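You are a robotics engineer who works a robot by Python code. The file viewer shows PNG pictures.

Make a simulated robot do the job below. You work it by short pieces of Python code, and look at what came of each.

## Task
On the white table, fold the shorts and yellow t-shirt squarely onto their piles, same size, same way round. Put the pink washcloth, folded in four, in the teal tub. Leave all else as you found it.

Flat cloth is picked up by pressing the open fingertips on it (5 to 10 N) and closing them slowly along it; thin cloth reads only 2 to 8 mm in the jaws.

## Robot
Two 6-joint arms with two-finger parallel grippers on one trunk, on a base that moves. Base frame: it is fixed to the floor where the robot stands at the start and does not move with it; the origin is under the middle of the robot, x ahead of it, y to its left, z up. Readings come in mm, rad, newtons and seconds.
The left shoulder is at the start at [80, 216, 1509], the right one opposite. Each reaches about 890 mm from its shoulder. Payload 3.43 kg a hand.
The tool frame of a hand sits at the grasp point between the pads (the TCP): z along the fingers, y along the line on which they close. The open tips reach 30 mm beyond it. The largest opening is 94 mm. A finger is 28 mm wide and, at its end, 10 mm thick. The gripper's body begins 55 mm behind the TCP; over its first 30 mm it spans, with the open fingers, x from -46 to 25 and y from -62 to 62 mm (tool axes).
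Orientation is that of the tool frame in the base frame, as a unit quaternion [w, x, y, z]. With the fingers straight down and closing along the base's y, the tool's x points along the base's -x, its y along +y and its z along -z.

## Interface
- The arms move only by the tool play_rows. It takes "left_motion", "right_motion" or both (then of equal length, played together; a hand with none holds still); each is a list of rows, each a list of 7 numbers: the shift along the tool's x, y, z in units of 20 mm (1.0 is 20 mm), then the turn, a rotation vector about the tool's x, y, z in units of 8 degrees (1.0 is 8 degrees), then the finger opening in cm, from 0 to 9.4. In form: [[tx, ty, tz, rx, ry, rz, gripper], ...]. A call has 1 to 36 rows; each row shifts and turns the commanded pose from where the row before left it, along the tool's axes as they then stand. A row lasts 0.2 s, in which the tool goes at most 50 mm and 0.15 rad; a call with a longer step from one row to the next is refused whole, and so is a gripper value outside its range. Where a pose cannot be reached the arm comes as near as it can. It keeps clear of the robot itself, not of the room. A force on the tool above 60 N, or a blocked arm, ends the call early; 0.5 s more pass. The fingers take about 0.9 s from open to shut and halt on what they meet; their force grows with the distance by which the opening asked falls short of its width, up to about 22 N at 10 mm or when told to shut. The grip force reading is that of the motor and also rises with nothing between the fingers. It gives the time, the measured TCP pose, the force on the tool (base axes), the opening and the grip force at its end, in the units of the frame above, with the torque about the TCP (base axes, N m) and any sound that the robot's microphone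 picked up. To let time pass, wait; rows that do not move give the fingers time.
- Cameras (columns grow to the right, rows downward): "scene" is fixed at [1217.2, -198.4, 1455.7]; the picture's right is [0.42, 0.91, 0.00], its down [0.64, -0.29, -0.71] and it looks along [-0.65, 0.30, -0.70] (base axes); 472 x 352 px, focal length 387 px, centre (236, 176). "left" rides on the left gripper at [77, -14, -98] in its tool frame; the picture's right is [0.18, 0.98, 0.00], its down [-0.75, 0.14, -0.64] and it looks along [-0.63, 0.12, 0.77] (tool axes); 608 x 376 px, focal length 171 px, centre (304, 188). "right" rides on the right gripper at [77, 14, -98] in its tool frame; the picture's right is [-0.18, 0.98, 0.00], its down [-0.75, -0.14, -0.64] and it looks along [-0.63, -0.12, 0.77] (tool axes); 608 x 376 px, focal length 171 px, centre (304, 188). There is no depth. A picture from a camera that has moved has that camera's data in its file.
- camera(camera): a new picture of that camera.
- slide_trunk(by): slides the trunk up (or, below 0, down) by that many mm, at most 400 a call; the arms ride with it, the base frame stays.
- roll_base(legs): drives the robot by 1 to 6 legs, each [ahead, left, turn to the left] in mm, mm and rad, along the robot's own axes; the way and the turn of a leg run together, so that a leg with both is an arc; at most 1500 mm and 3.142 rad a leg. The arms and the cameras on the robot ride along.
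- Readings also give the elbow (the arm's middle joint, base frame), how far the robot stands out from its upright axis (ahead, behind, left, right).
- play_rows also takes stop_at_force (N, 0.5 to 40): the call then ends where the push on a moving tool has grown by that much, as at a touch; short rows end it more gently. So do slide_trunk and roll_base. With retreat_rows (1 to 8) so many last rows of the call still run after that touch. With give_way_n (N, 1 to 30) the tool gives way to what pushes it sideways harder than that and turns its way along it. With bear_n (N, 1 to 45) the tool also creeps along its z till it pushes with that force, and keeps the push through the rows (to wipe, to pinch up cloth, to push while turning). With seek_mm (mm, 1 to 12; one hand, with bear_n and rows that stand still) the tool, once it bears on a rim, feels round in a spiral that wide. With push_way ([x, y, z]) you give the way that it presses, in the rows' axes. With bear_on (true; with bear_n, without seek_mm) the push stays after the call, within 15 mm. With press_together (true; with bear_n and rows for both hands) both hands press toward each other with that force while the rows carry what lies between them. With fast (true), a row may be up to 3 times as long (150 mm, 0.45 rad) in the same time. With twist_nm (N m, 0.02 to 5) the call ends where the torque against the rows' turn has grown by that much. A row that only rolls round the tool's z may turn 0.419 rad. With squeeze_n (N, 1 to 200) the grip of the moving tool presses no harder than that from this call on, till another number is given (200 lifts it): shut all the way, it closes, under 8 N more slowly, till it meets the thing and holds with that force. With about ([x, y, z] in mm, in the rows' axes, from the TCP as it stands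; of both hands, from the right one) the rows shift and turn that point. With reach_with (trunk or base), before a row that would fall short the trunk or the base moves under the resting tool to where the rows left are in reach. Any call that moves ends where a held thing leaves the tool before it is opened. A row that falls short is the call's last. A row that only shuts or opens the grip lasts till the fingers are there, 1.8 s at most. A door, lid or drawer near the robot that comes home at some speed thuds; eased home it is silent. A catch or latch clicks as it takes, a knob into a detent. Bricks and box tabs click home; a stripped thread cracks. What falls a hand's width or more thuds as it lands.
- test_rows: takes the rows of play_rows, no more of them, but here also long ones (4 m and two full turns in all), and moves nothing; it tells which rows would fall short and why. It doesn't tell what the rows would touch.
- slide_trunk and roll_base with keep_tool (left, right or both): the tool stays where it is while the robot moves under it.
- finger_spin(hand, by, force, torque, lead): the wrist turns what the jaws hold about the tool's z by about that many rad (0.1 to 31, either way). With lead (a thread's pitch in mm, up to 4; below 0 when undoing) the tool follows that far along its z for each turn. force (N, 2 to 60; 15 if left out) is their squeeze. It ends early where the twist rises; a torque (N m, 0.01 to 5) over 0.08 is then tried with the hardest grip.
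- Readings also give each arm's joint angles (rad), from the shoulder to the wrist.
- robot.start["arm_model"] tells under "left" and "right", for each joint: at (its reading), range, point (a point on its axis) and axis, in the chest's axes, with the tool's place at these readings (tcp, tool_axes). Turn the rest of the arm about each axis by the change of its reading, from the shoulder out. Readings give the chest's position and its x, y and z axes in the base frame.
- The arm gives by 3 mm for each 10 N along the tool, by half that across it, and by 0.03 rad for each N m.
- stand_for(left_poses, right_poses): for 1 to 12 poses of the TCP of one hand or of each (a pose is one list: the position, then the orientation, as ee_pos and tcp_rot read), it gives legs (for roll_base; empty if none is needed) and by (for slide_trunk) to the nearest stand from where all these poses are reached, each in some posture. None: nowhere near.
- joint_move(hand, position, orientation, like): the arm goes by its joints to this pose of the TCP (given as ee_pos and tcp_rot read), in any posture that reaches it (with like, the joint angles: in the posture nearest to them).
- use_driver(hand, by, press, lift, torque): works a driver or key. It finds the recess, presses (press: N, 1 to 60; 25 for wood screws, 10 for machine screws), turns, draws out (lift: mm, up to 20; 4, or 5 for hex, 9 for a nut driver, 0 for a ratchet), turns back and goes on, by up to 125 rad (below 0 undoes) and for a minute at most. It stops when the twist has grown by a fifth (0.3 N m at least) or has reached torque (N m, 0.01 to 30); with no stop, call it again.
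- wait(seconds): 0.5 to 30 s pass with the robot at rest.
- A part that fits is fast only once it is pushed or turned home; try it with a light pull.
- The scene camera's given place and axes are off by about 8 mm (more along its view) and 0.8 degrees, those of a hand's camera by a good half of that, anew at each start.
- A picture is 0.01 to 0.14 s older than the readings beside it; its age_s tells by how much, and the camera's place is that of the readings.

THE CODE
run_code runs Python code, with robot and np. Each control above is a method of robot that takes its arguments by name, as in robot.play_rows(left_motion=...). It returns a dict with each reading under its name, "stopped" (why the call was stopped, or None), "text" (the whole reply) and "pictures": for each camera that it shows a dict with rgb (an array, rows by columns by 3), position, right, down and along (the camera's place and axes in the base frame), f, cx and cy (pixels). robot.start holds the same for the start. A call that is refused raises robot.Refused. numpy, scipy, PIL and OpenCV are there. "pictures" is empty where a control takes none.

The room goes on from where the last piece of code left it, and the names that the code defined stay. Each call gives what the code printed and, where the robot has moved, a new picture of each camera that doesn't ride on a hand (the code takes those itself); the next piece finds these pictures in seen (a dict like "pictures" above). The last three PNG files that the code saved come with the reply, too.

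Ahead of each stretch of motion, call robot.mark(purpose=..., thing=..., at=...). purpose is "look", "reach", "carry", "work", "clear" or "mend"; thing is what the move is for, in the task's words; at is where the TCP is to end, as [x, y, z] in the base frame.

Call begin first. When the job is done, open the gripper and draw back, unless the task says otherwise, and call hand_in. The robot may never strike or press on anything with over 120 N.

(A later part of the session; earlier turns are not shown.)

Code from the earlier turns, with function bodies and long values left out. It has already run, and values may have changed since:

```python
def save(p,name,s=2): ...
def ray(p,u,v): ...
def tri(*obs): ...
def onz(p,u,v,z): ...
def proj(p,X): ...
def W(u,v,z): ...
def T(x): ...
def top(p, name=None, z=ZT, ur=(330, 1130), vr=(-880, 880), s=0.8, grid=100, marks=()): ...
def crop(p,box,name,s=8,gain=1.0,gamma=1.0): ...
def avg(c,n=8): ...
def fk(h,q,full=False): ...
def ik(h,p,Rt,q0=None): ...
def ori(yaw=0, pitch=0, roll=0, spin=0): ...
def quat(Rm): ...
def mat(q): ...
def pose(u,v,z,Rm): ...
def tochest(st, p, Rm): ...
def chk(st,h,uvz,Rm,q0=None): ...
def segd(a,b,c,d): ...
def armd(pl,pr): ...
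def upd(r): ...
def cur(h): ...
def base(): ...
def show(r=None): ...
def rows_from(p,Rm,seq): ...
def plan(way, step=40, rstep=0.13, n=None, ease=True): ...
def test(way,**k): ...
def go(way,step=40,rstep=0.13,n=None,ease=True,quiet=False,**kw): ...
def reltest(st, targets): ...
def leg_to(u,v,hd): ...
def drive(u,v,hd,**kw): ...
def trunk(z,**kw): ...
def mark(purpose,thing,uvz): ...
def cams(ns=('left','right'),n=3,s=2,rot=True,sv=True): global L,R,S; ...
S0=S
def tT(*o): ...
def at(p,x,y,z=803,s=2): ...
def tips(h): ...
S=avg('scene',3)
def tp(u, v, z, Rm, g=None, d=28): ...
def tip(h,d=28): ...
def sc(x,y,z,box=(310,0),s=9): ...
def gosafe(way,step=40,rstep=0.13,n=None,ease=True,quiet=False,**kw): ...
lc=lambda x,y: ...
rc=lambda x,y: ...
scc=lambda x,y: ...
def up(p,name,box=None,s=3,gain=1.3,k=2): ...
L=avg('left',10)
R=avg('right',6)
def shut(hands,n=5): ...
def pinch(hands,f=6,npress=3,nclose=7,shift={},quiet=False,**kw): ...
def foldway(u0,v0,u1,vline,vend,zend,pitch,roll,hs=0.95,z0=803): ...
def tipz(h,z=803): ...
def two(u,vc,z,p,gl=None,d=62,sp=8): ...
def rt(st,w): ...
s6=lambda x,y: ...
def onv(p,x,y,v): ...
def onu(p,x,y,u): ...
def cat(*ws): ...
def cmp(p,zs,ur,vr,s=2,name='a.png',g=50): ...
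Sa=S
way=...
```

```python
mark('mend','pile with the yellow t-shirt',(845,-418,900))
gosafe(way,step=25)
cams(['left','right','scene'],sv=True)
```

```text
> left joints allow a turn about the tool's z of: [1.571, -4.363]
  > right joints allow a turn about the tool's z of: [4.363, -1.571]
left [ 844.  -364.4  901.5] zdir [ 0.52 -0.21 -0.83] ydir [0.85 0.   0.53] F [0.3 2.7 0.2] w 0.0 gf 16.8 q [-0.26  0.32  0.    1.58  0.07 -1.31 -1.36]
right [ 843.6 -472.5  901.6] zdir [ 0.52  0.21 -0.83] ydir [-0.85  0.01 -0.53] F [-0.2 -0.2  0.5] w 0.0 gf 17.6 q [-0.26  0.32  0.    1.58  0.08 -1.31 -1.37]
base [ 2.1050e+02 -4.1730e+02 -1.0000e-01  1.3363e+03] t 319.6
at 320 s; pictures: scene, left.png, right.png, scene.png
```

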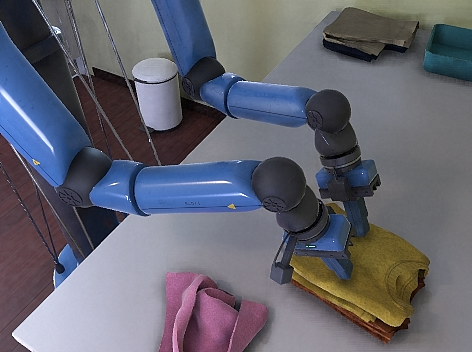

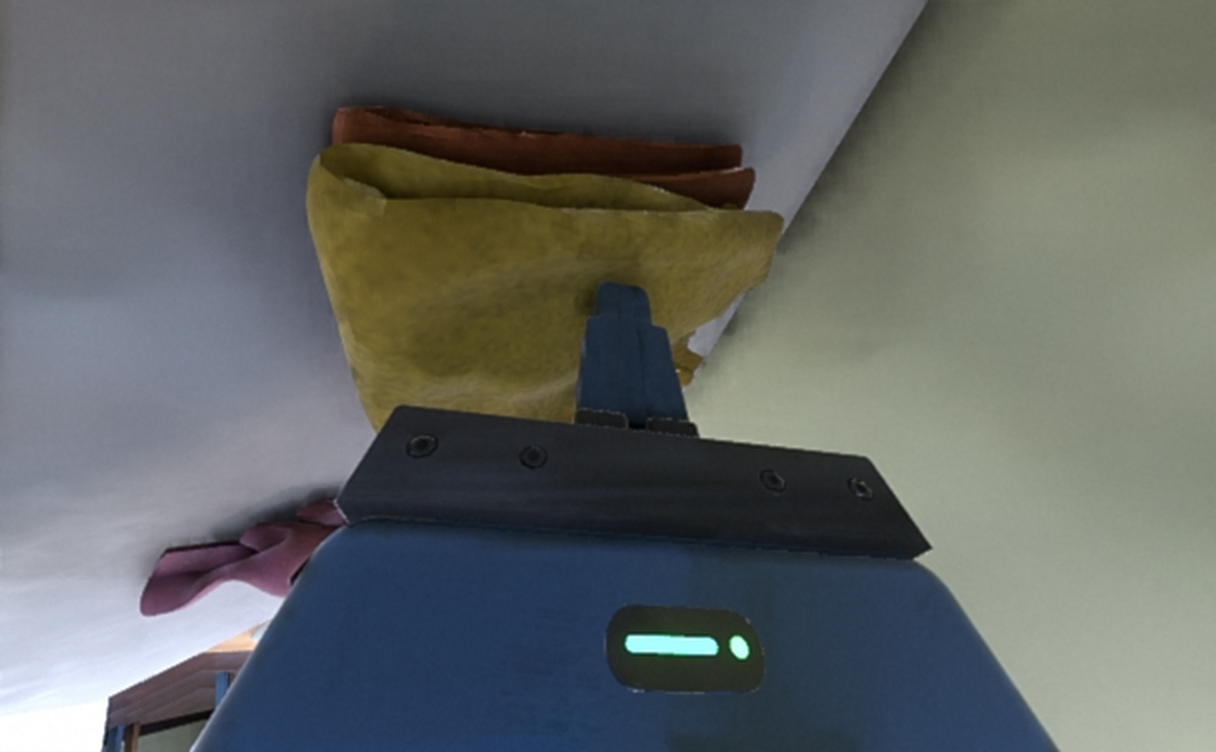

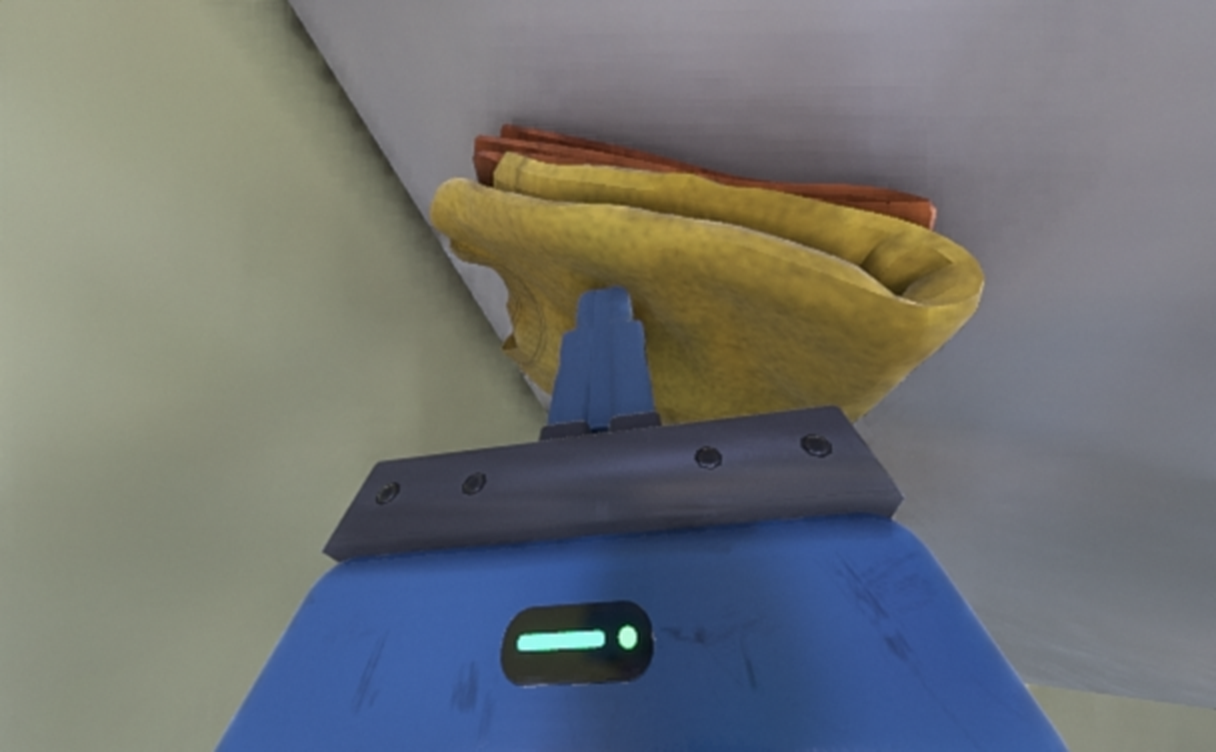

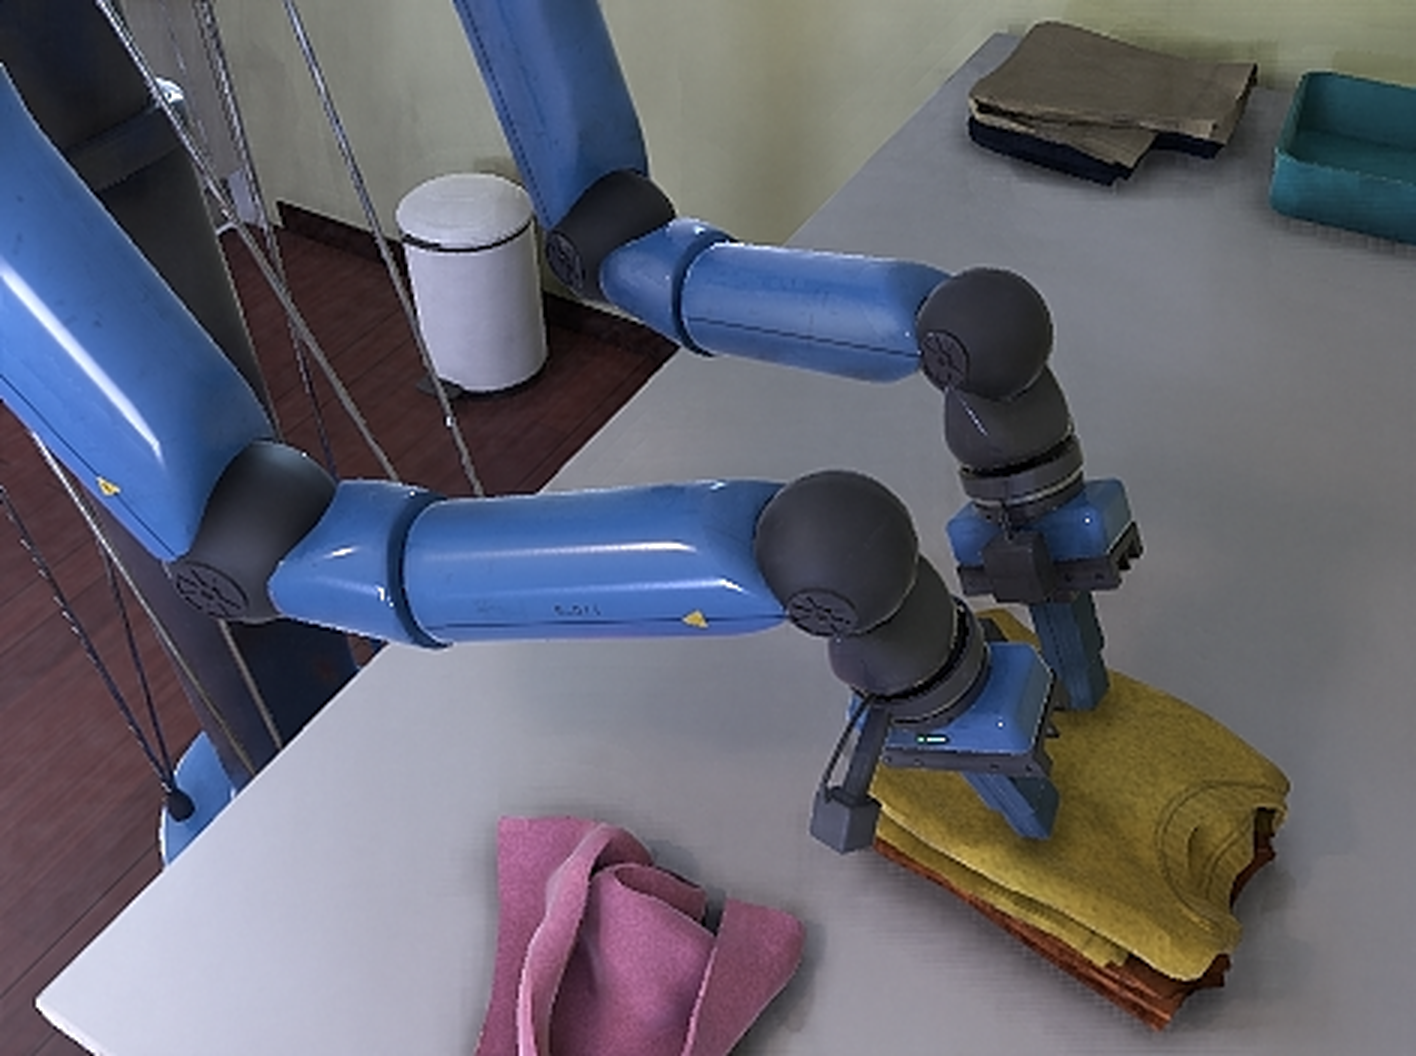

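```python
mark('mend','pile with the yellow t-shirt',(905,-415,870))
r=gosafe(two(860,-418,842,32,0,d=48,sp=12),n=6,ease=False,stop_at_force=5)
print(tip('left'),tip('right'))
cams(['left','right'],sv=True)
```

```text
STOPPED stopped in row 5 (left hand): the force on the tool changed by as much as was asked; the commanded pose now lies on the row's line, as far along as the tool got
  > left joints allow a turn about the tool's z of: [1.571, -4.363]
  > right joints allow a turn about the tool's z of: [4.363, -1.571]
  > stopped in row 5 (left hand): the force on the tool changed by as much as was asked; the commanded pose now lies on the row's line, as far along as the tool got
left [ 844.3 -364.5  884.2] zdir [ 0.52 -0.21 -0.83] ydir [0.85 0.   0.53] F [-1.4 -0.   1.4] w 0.0 gf 17.4 q [-0.26  0.31  0.    1.53  0.07 -1.25 -1.37]
right [ 844.4 -471.3  882.2] zdir [ 0.51  0.21 -0.83] ydir [-0.85  0.   -0.53] F [1.5 0.8 2.6] w 0.0 gf 17.5 q [-0.26  0.32  0.    1.52  0.07 -1.25 -1.37]
base [ 2.1010e+02 -4.1740e+02 -1.0000e-01  1.3363e+03] t 321.3
[ 858.9 -370.4  861. ] [ 858.8 -465.5  858.9]
at 321 s; pictures: scene, left.png, right.png
```

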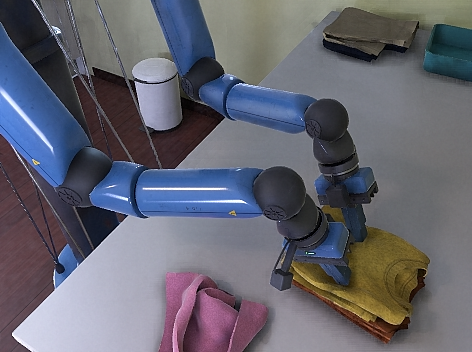

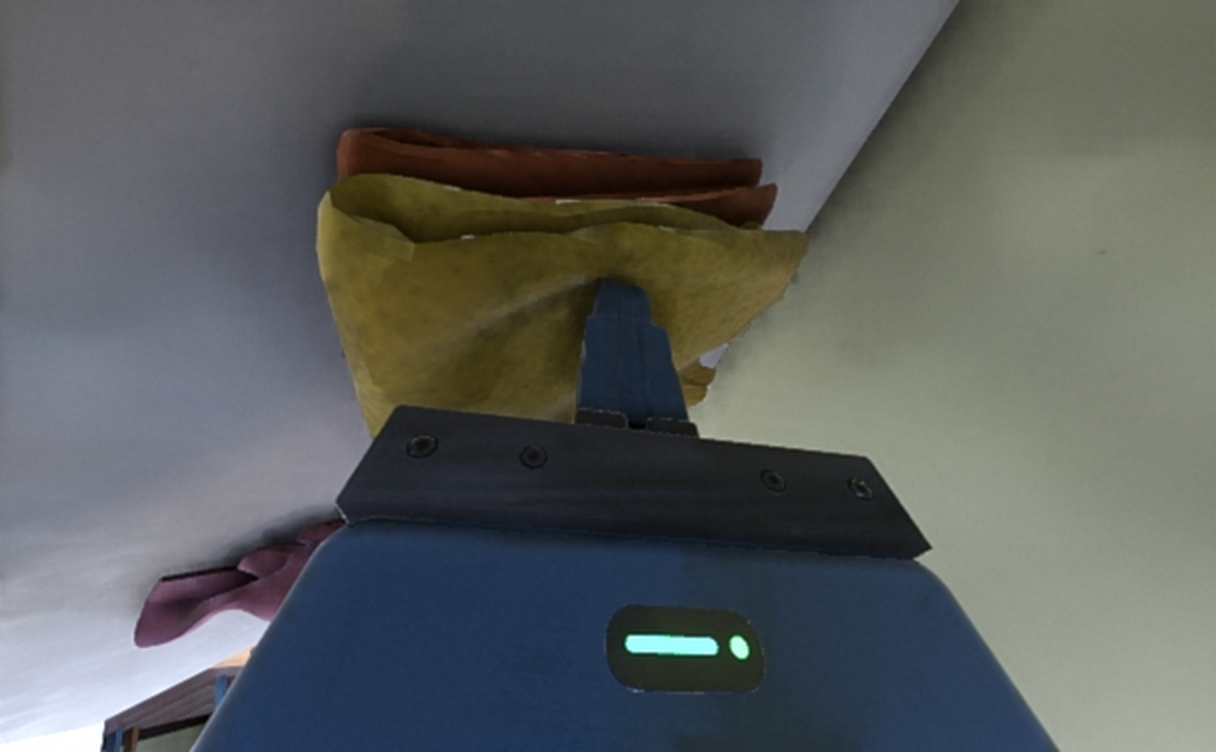

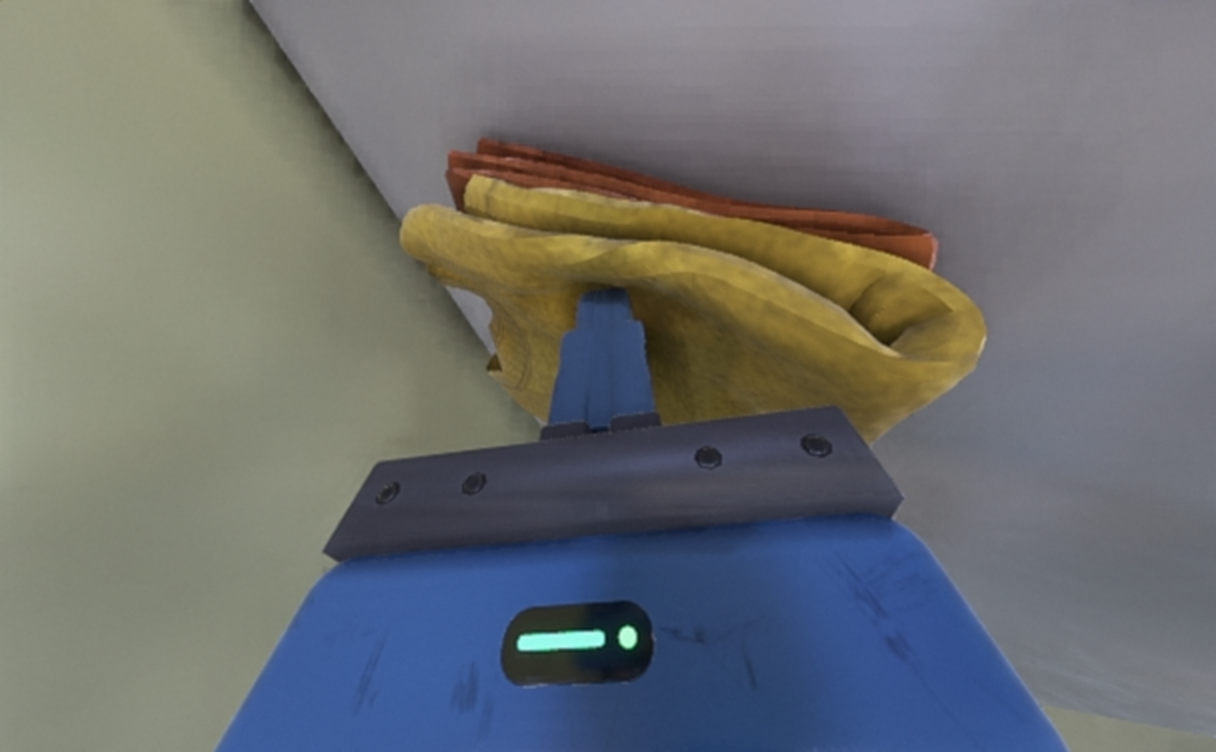

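```python
def rel(d,g=None):
    return {h:[(tuple(T(cur(h)[0])+np.array(x,float)),None,g) for x in dd] for h,dd in d.items()}
gosafe(rel({'left':[(1,0,-4),(30,1.5,-4)],'right':[(1,0,-3),(32,1.5,-3)]}),step=6)
cams(['left','right','scene'],sv=True)
cmp([S0,S],[832,832],(720,1080),(-560,-280),s=2.5,name='a.png')
```

```text
> left joints allow a turn about the tool's z of: [1.571, -4.363]
  > right joints allow a turn about the tool's z of: [4.363, -1.571]
left [ 873.4 -363.3  882.6] zdir [ 0.52 -0.21 -0.83] ydir [0.85 0.   0.53] F [-2.3  0.6  6.1] w 0.0 gf 16.9 q [-0.24  0.39  0.    1.4   0.09 -1.21 -1.39]
right [ 874.8 -470.3  880.9] zdir [ 0.52  0.21 -0.83] ydir [-0.85  0.   -0.53] F [-1.3  0.4  3.4] w 0.0 gf 16.9 q [-0.25  0.4   0.    1.38  0.08 -1.21 -1.39]
base [ 2.0900e+02 -4.1750e+02 -1.0000e-01  1.3363e+03] t 323.3
at 324 s; pictures: scene, right.png, scene.png, a.png
```

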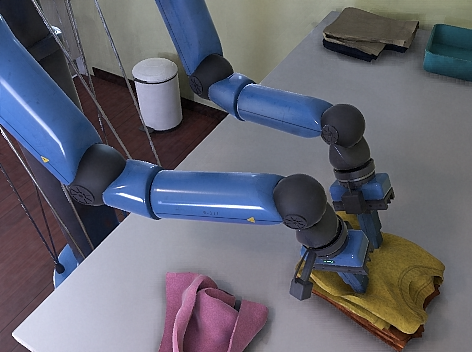

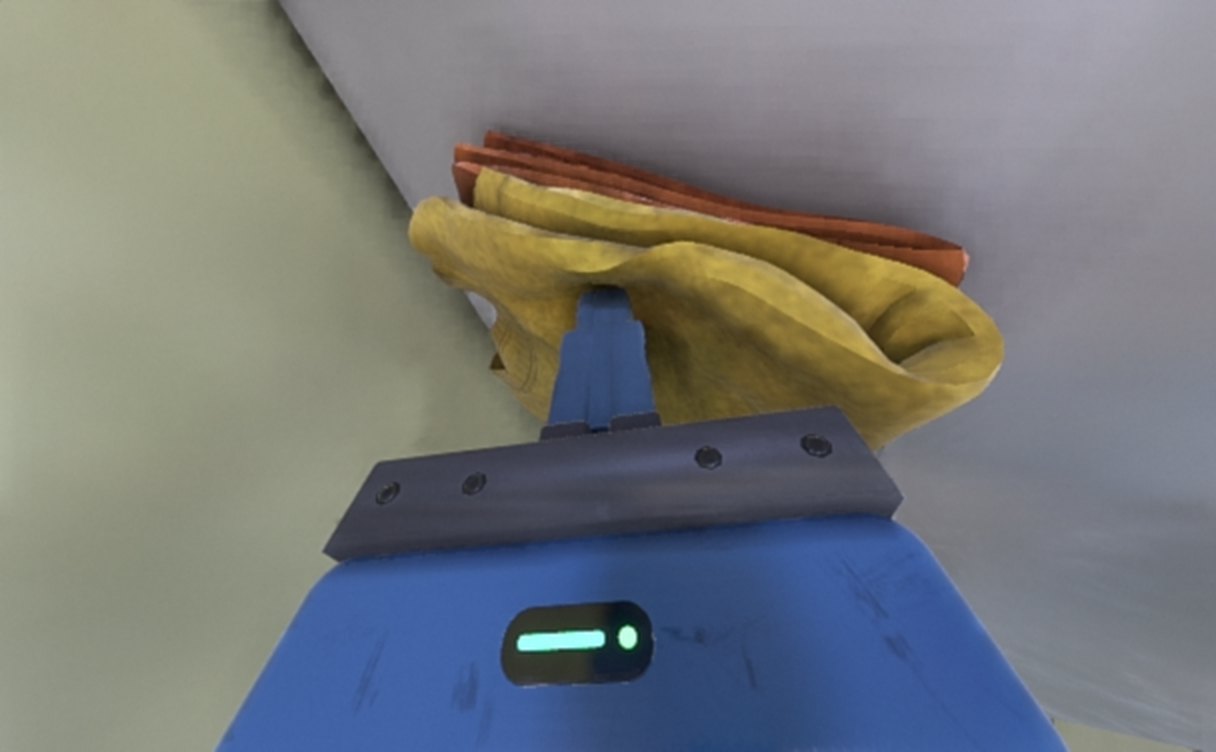

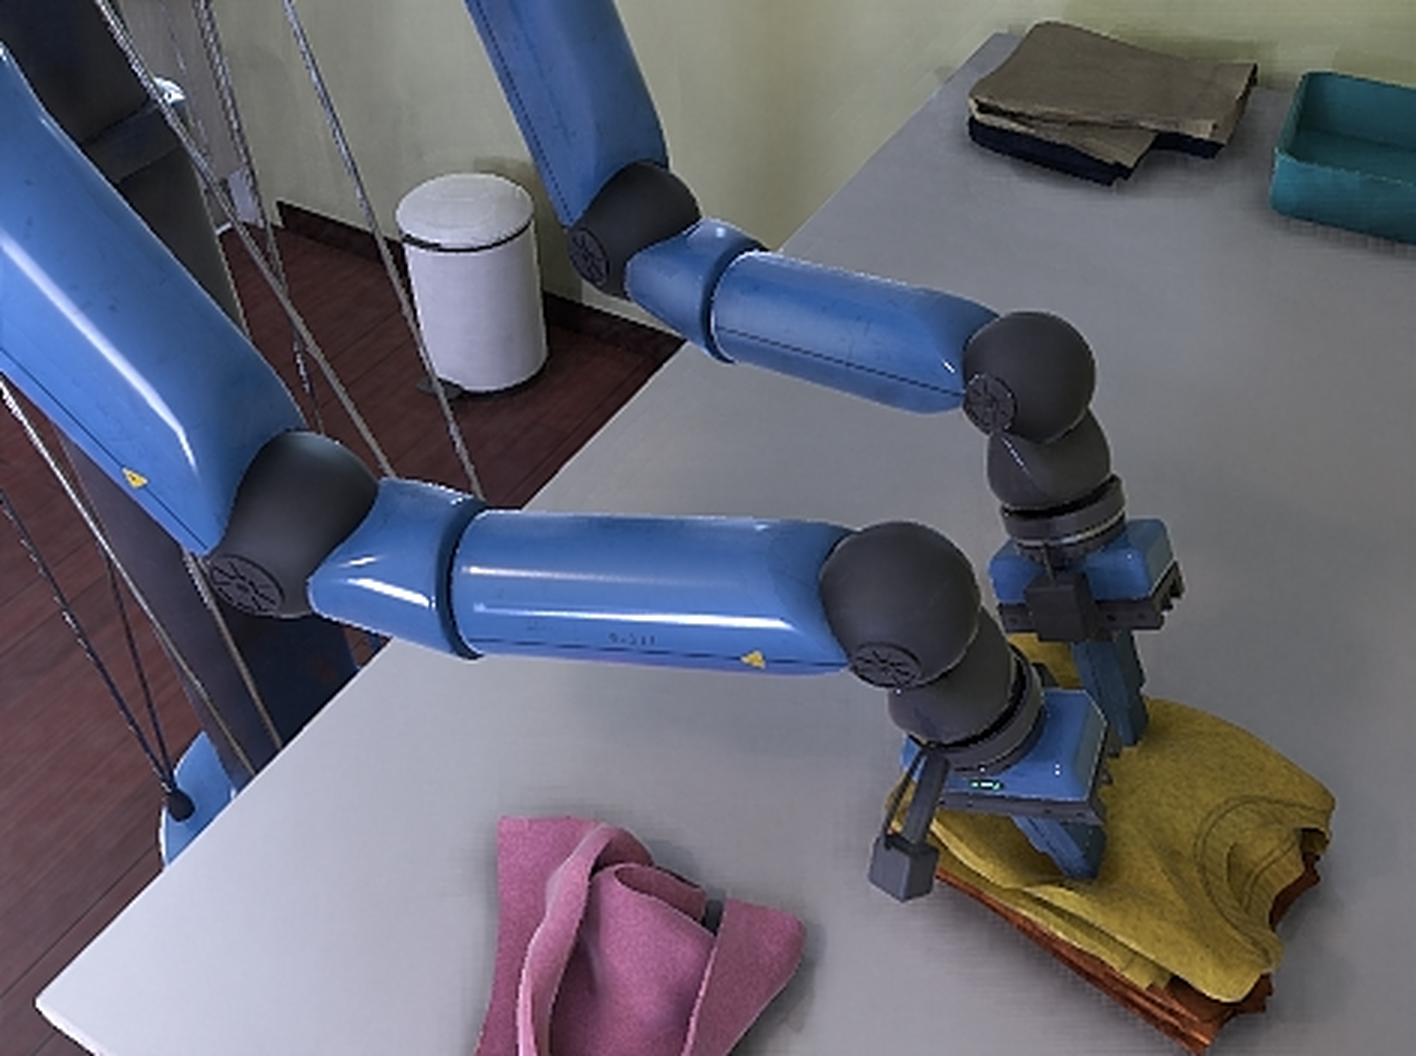

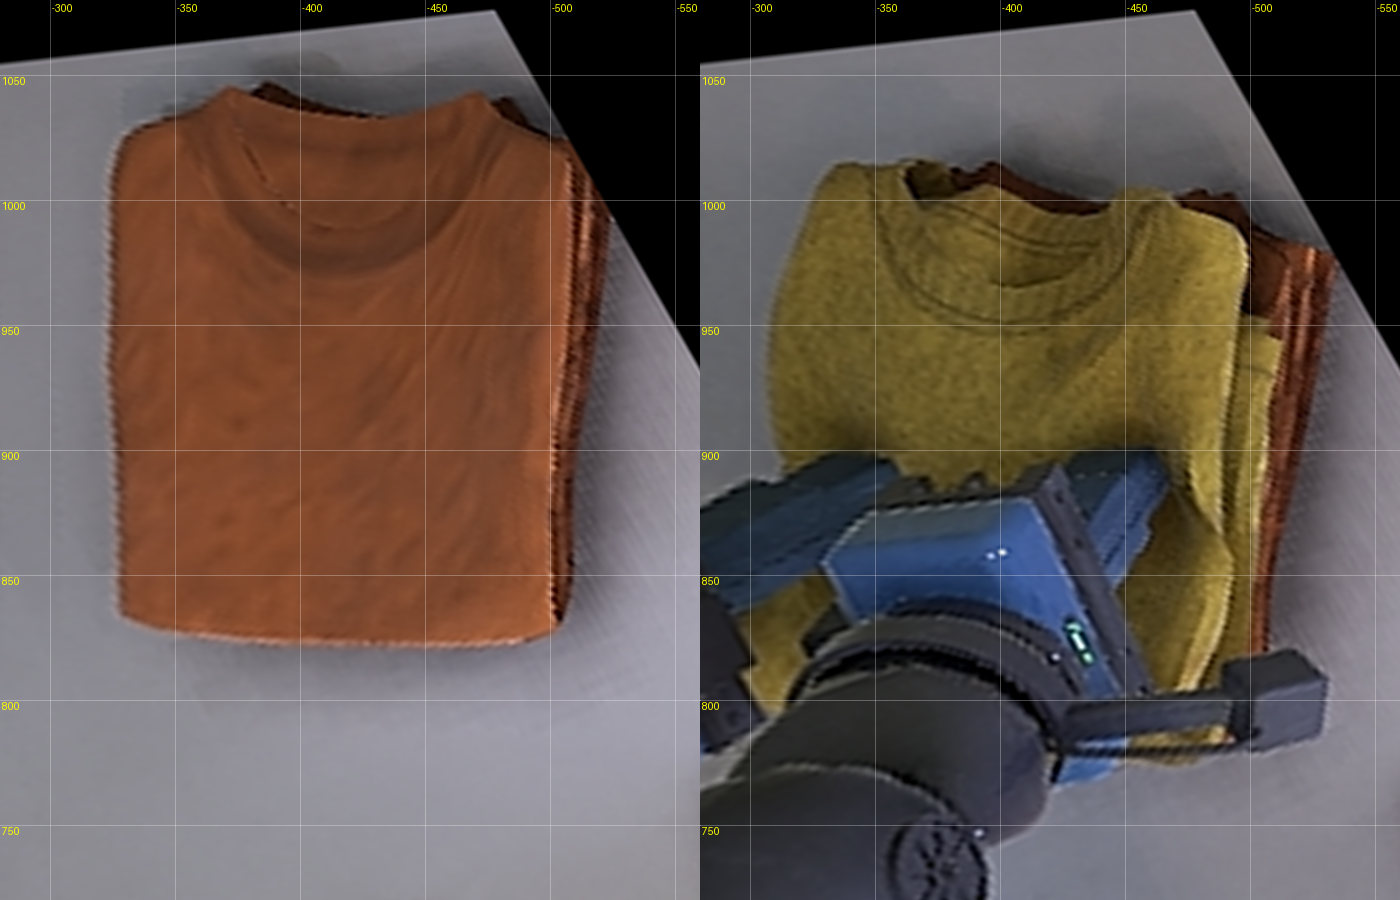

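```python
gosafe(rel({'left':[(32,3,-1.5)],'right':[(39,3,-2.5)]}),step=7)
cams(['left','right','scene'],sv=False)
cmp([S0,S],[832,832],(720,1080),(-560,-280),s=2.5,name='a.png')
```

```text
> left joints allow a turn about the tool's z of: [1.571, -4.363]
  > right joints allow a turn about the tool's z of: [4.363, -1.571]
left [ 904.5 -360.7  882. ] zdir [ 0.52 -0.21 -0.83] ydir [0.85 0.   0.53] F [-4.  -0.6  8.9] w 0.0 gf 17.2 q [-0.22  0.49  0.    1.25  0.1  -1.15 -1.42]
right [ 913.3 -467.2  880.2] zdir [ 0.52  0.21 -0.83] ydir [-0.85  0.   -0.53] F [-3.2  0.6  5.8] w 0.0 gf 17.5 q [-0.24  0.53  0.    1.18  0.09 -1.13 -1.41]
base [ 2.0780e+02 -4.1730e+02 -1.0000e-01  1.3363e+03] t 325.6
at 326 s; pictures: scene, a.png
```

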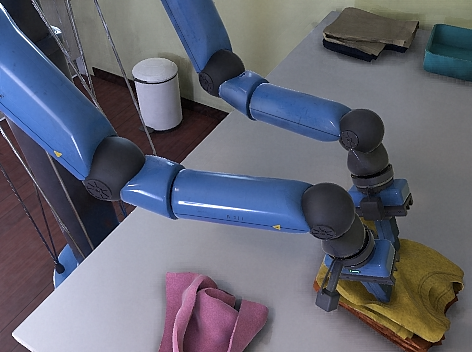

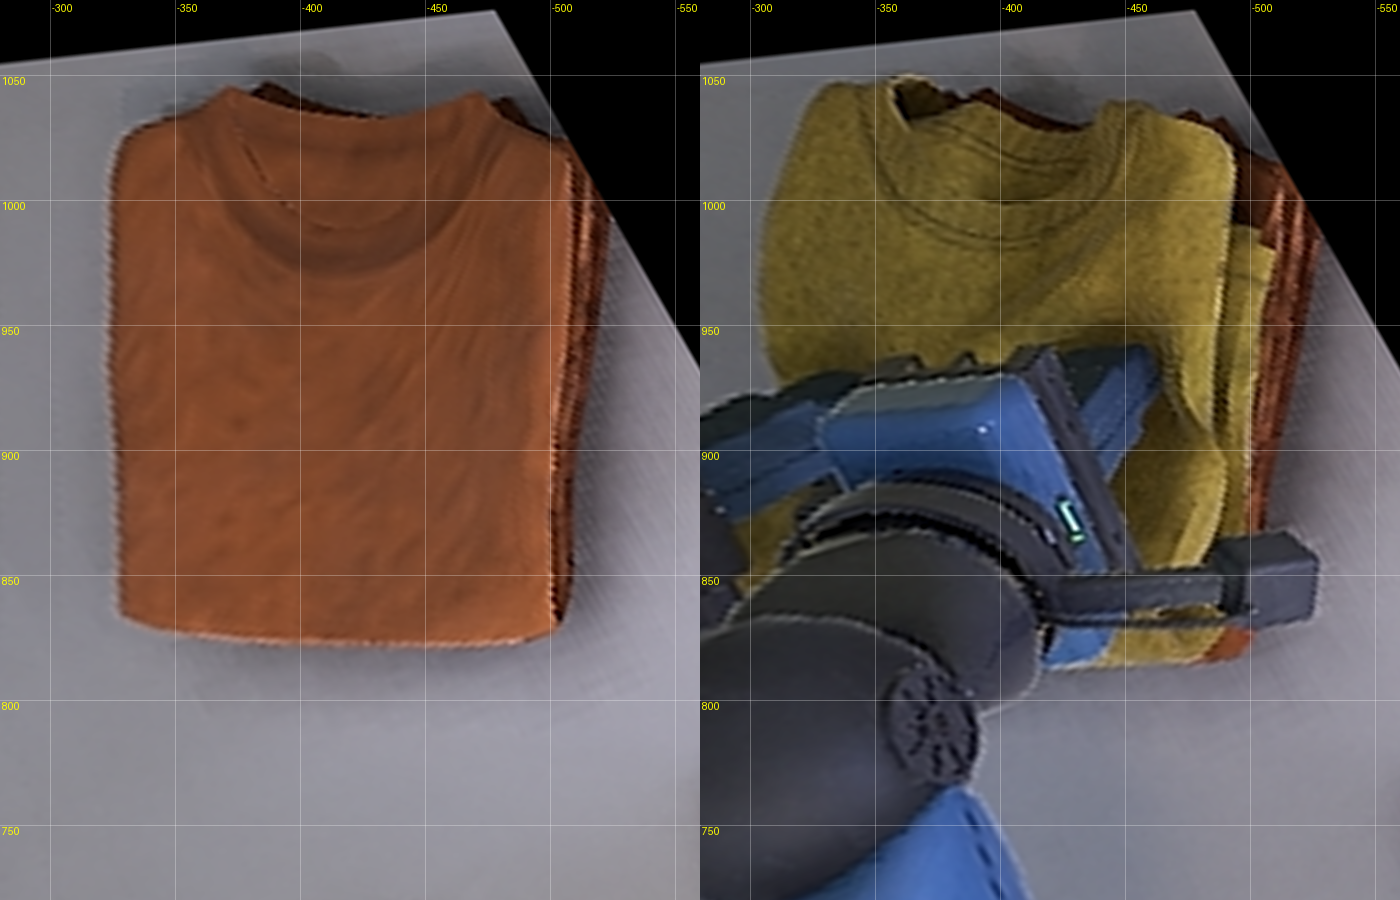

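```python
mark('clear','yellow t-shirt',(880,-415,950))
a=rel({'left':[(0,0,25),(-25,0,65)],'right':[(0,0,25),(-25,0,65)]})
b={'left':[tp(730,-430,960,ori(0,28,-8,-70),4.2)],'right':[tp(700,-640,950,ori(0,25,0,50),4.2)]}
print(robot.test_rows(**plan(cat(a,b),step=35))['text'][:300])
top(S0,'a.png',z=810,ur=(480,860),vr=(-860,-480),s=2.5,grid=50)
```

```text
every row is in reach
at 326 s; pictures: scene, a.png
```

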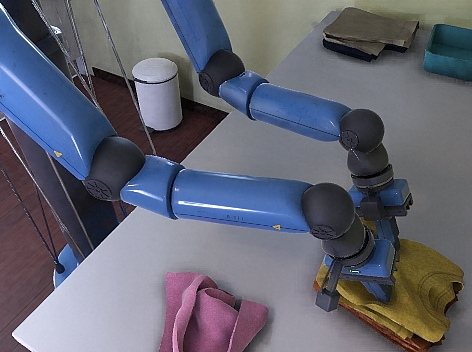

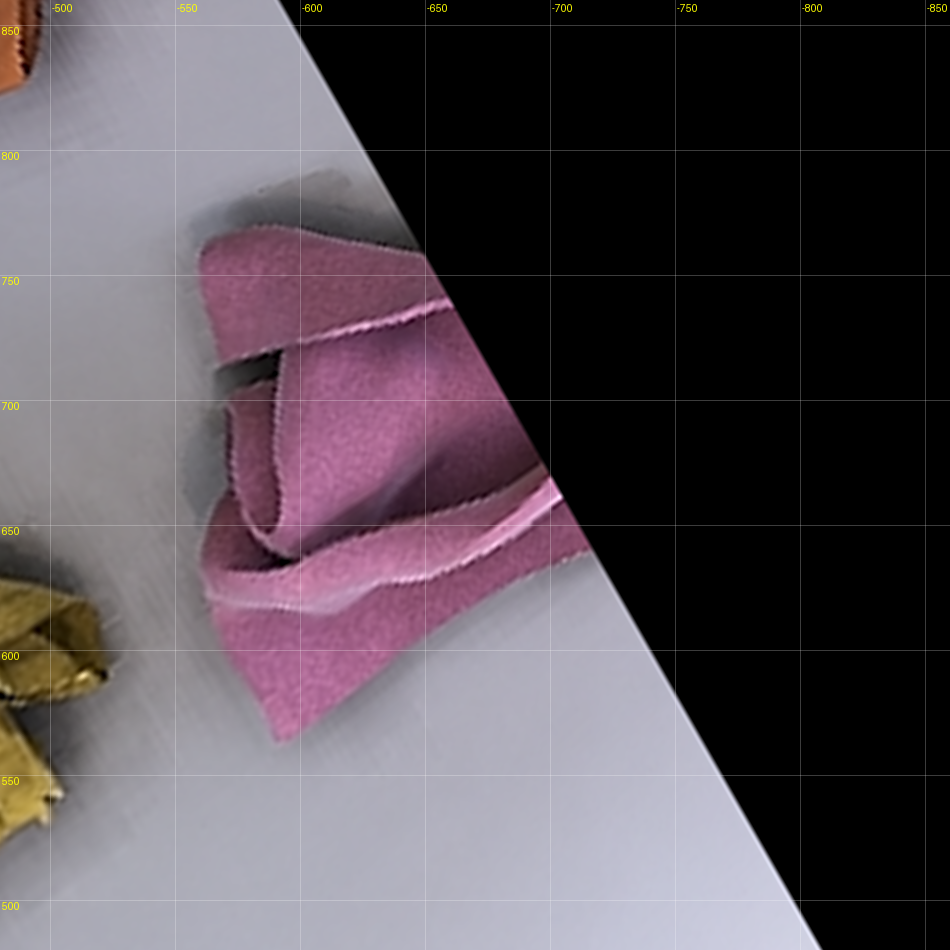

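```python
b={'left':[tp(720,-450,950,ori(0,28,-12,-90),4.2)],'right':[tp(690,-700,945,ori(0,22,0,80),4.2)]}
t=robot.test_rows(**plan(cat(a,b),step=35))['text'];print(t[:400])
if 'every row is in reach' in t:
    gosafe(a,step=25,quiet=True)
    mark('reach','pink washcloth',(680,-700,970))
    gosafe(b,step=38)
    cams(['left','right','scene'])
```

```text
every row is in reach
  > left joints allow a turn about the tool's z of: [1.92, -4.014]
  > right joints allow a turn about the tool's z of: [4.538, -1.396]
left [ 707.3 -444.1  973.9] zdir [ 0.46 -0.21 -0.87] ydir [0.88 0.   0.47] F [0.6 2.3 1.9] w 42.8 gf 0.0 q [-0.55  0.19  0.    2.04 -0.06 -1.7  -1.09]
right [ 680.8 -701.   971.1] zdir [ 0.38  0.   -0.93] ydir [-0.91  0.17 -0.37] F [-0.  -0.4 -1.4] w 43.2 gf 0.0 q [ 0.21  0.06  0.    2.24  0.08 -1.92 -1.57]
base [ 2.1070e+02 -4.1750e+02 -1.0000e-01  1.3363e+03] t 331.0
at 331 s; pictures: scene, left.png, right.png, scene.png
```

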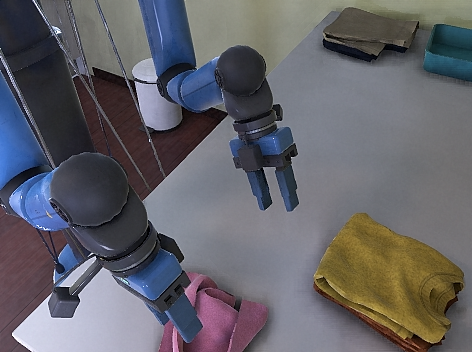

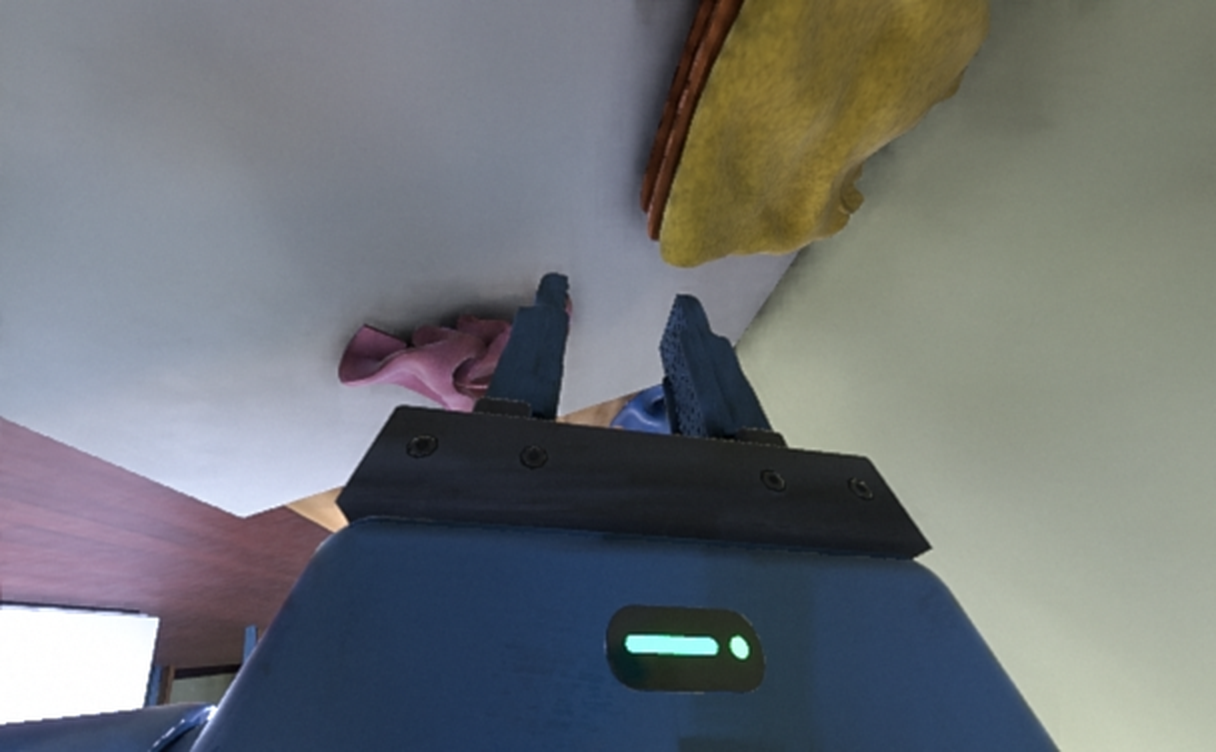

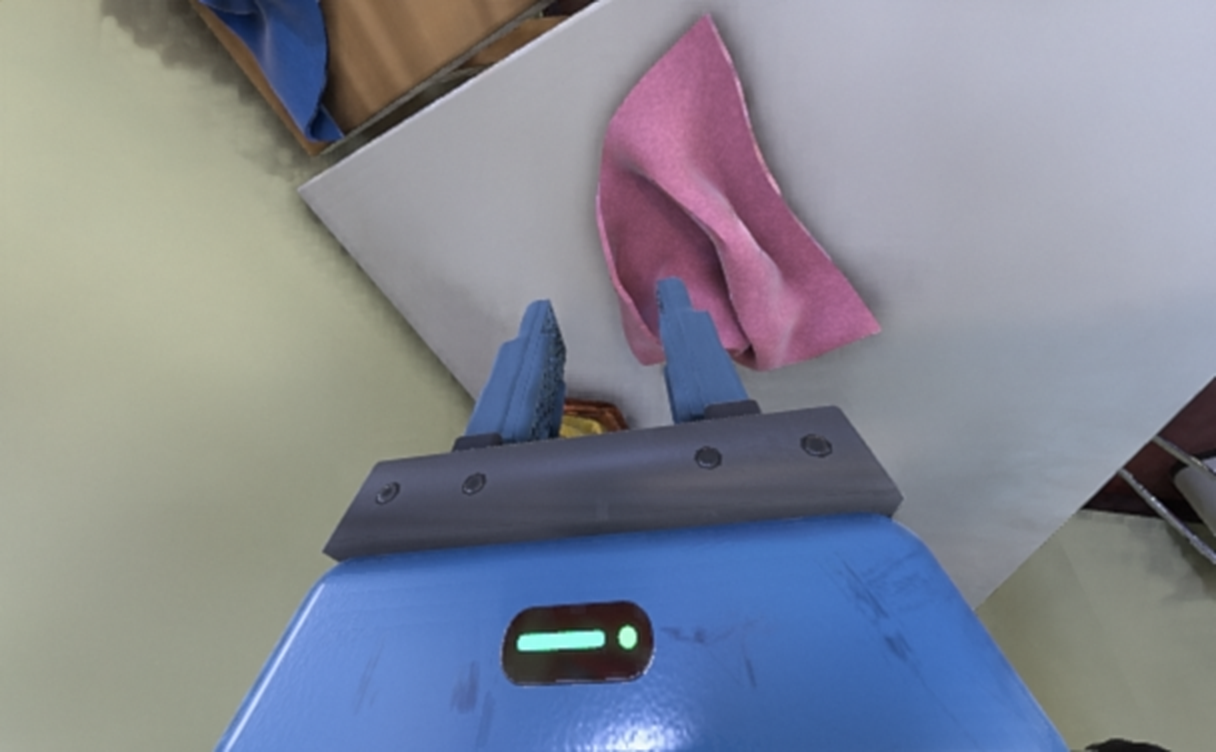

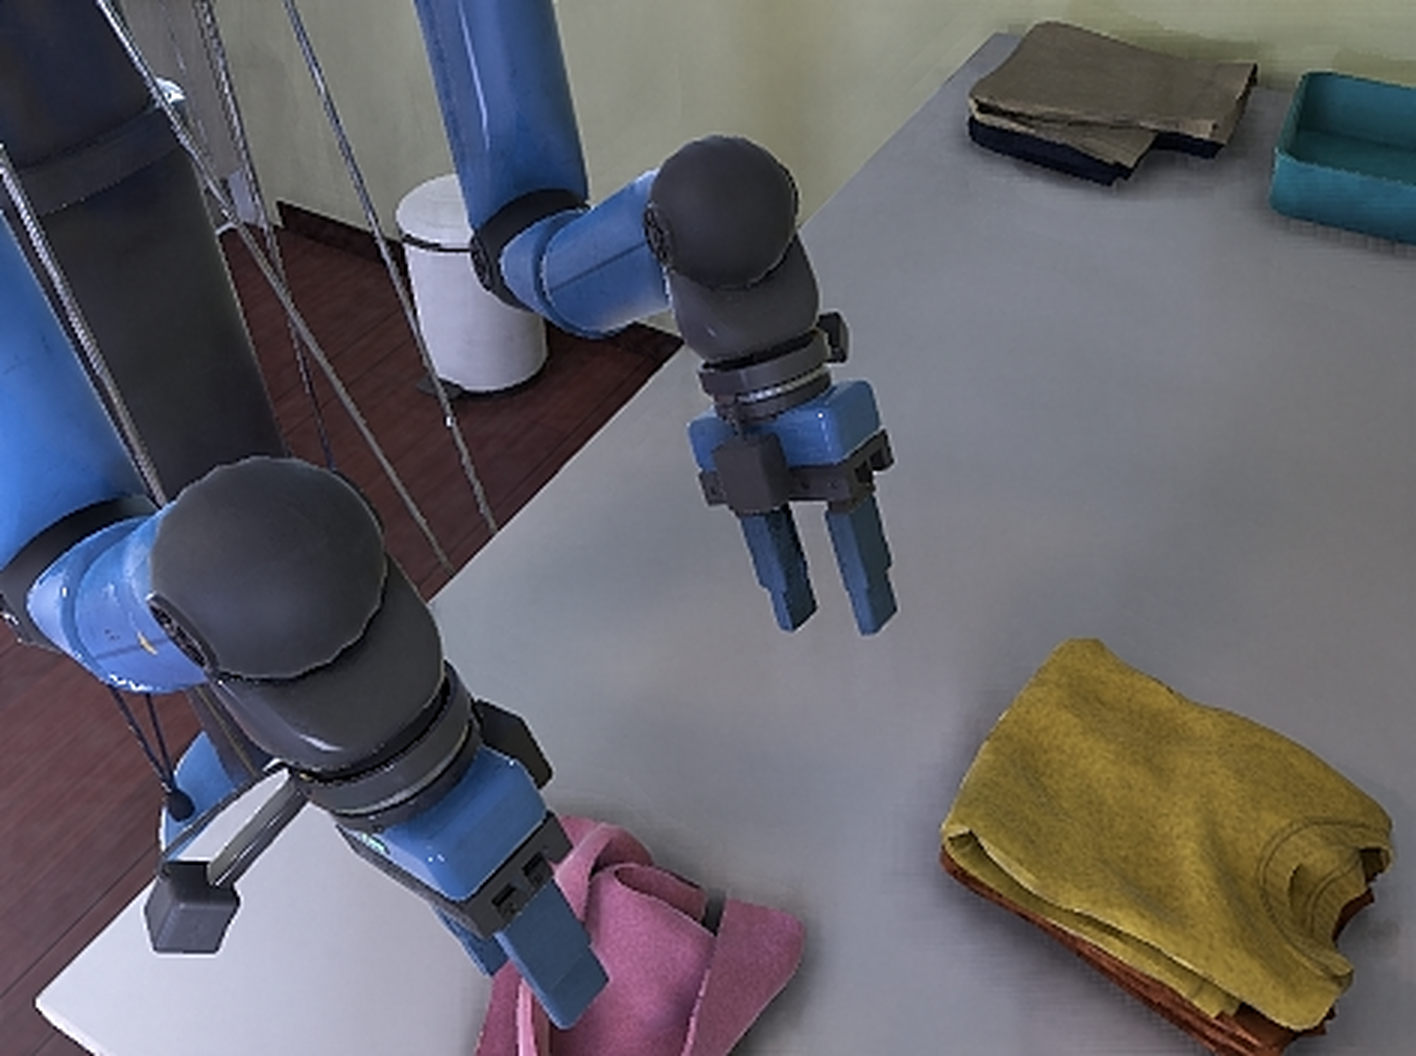

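```python
cmp([S0,S],[832,866],(780,1080),(-560,-280),s=2,name='a.png')
cmp([R,S0],[805,805],(500,830),(-840,-510),s=2.2,name='b.png')
print('A',tT((R,880/2,330/2),(S0,499/3,817/3)), tT((R,880/2,330/2),(L,366/2,324/2),(S0,499/3,817/3)))
print('C',at(R,710,13,802),at(R,710,13,815),at(R,710,13,830))
crop(R,(270,0,470,200),'c.png',5)
```

```text
A (array([ 573.6, -602. ,  832. ]), [1.0, 1.0]) (array([ 576. , -579.7,  794. ]), [9.8, 29.3, 21.1])
C [ 656.8 -783.5  802. ] [ 654.8 -783.   815. ] [ 652.4 -782.4  830. ]
at 331 s; pictures: a.png, b.png, c.png
```

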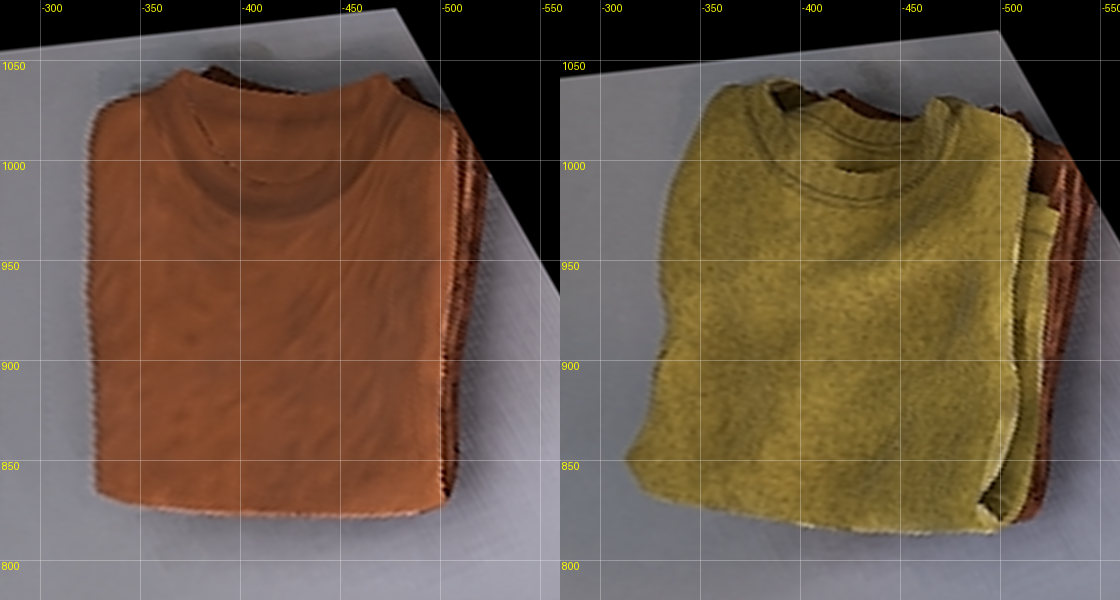

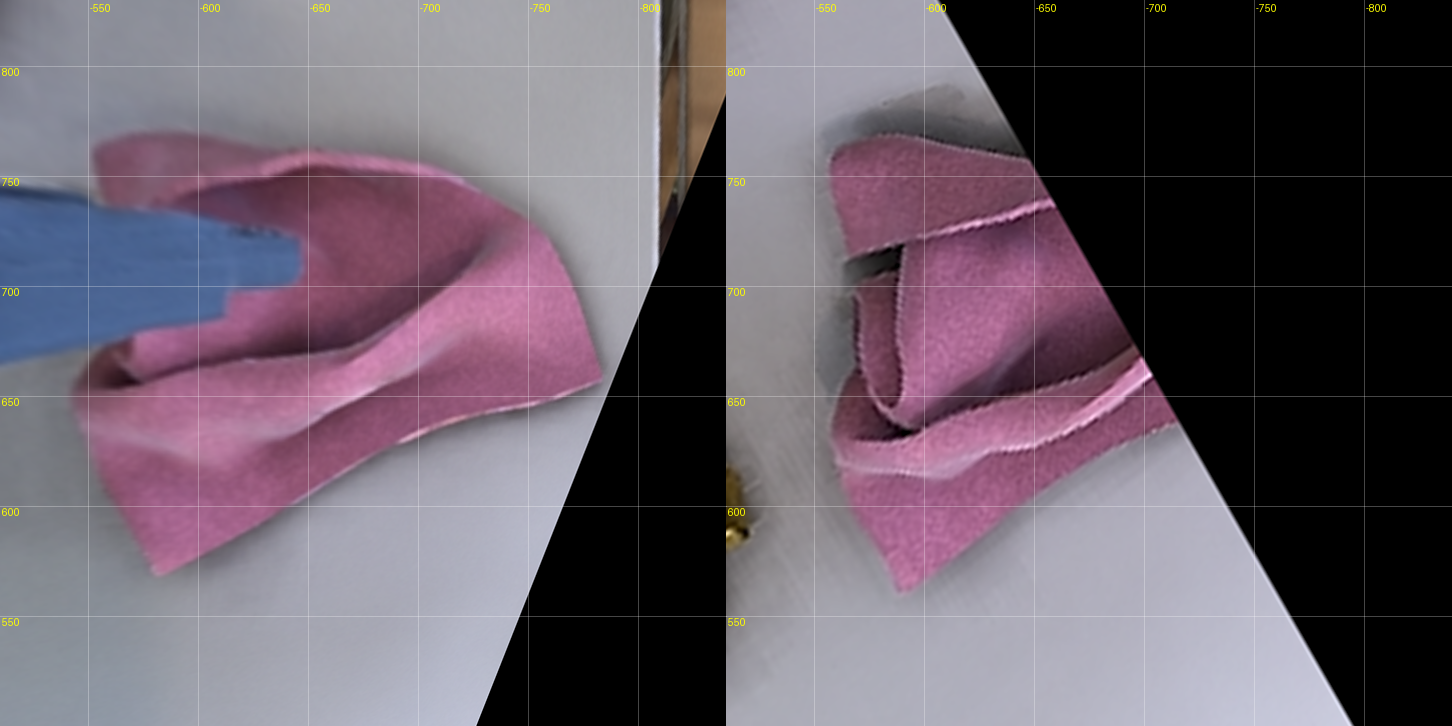

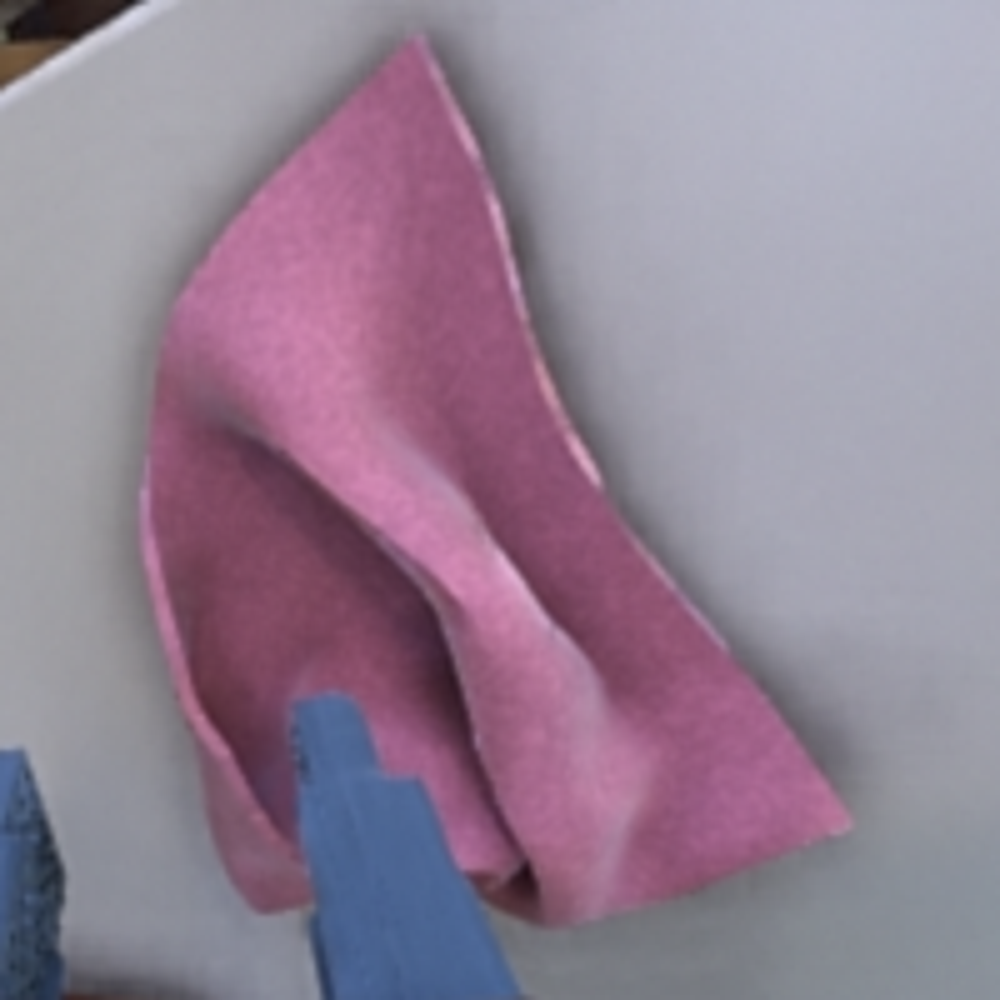

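```python
L8=avg('left',8)
crop(L8,(160,135,300,215),'a.png',10,1.5)
crop(S0,(145,260,285,352),'b.png',9)
def proj(p,x):
    d=W(*x)-p['position'];z=d@p['along'];return (p['cx']+p['f']*(d@p['right'])/z,p['cy']+p['f']*(d@p['down'])/z)
for x in [(573.6,-602,832),(570,-582,803),(655,-783,805),(655,-783,830)]:
    print(x,np.round(proj(L8,x),1),np.round((np.array(proj(L8,x))-[160,135])*10))
print(T(L8['position']))
```

```text
(573.6, -602, 832) [169.5 199.2] [ 95. 642.]
(570, -582, 803) [160.3 177.6] [  3. 426.]
(655, -783, 805) [235.7 220.8] [757. 858.]
(655, -783, 830) [237.9 229.2] [779. 942.]
[ 658.36625588 -348.79904404 1036.8       ]
at 331 s; pictures: a.png, b.png
```

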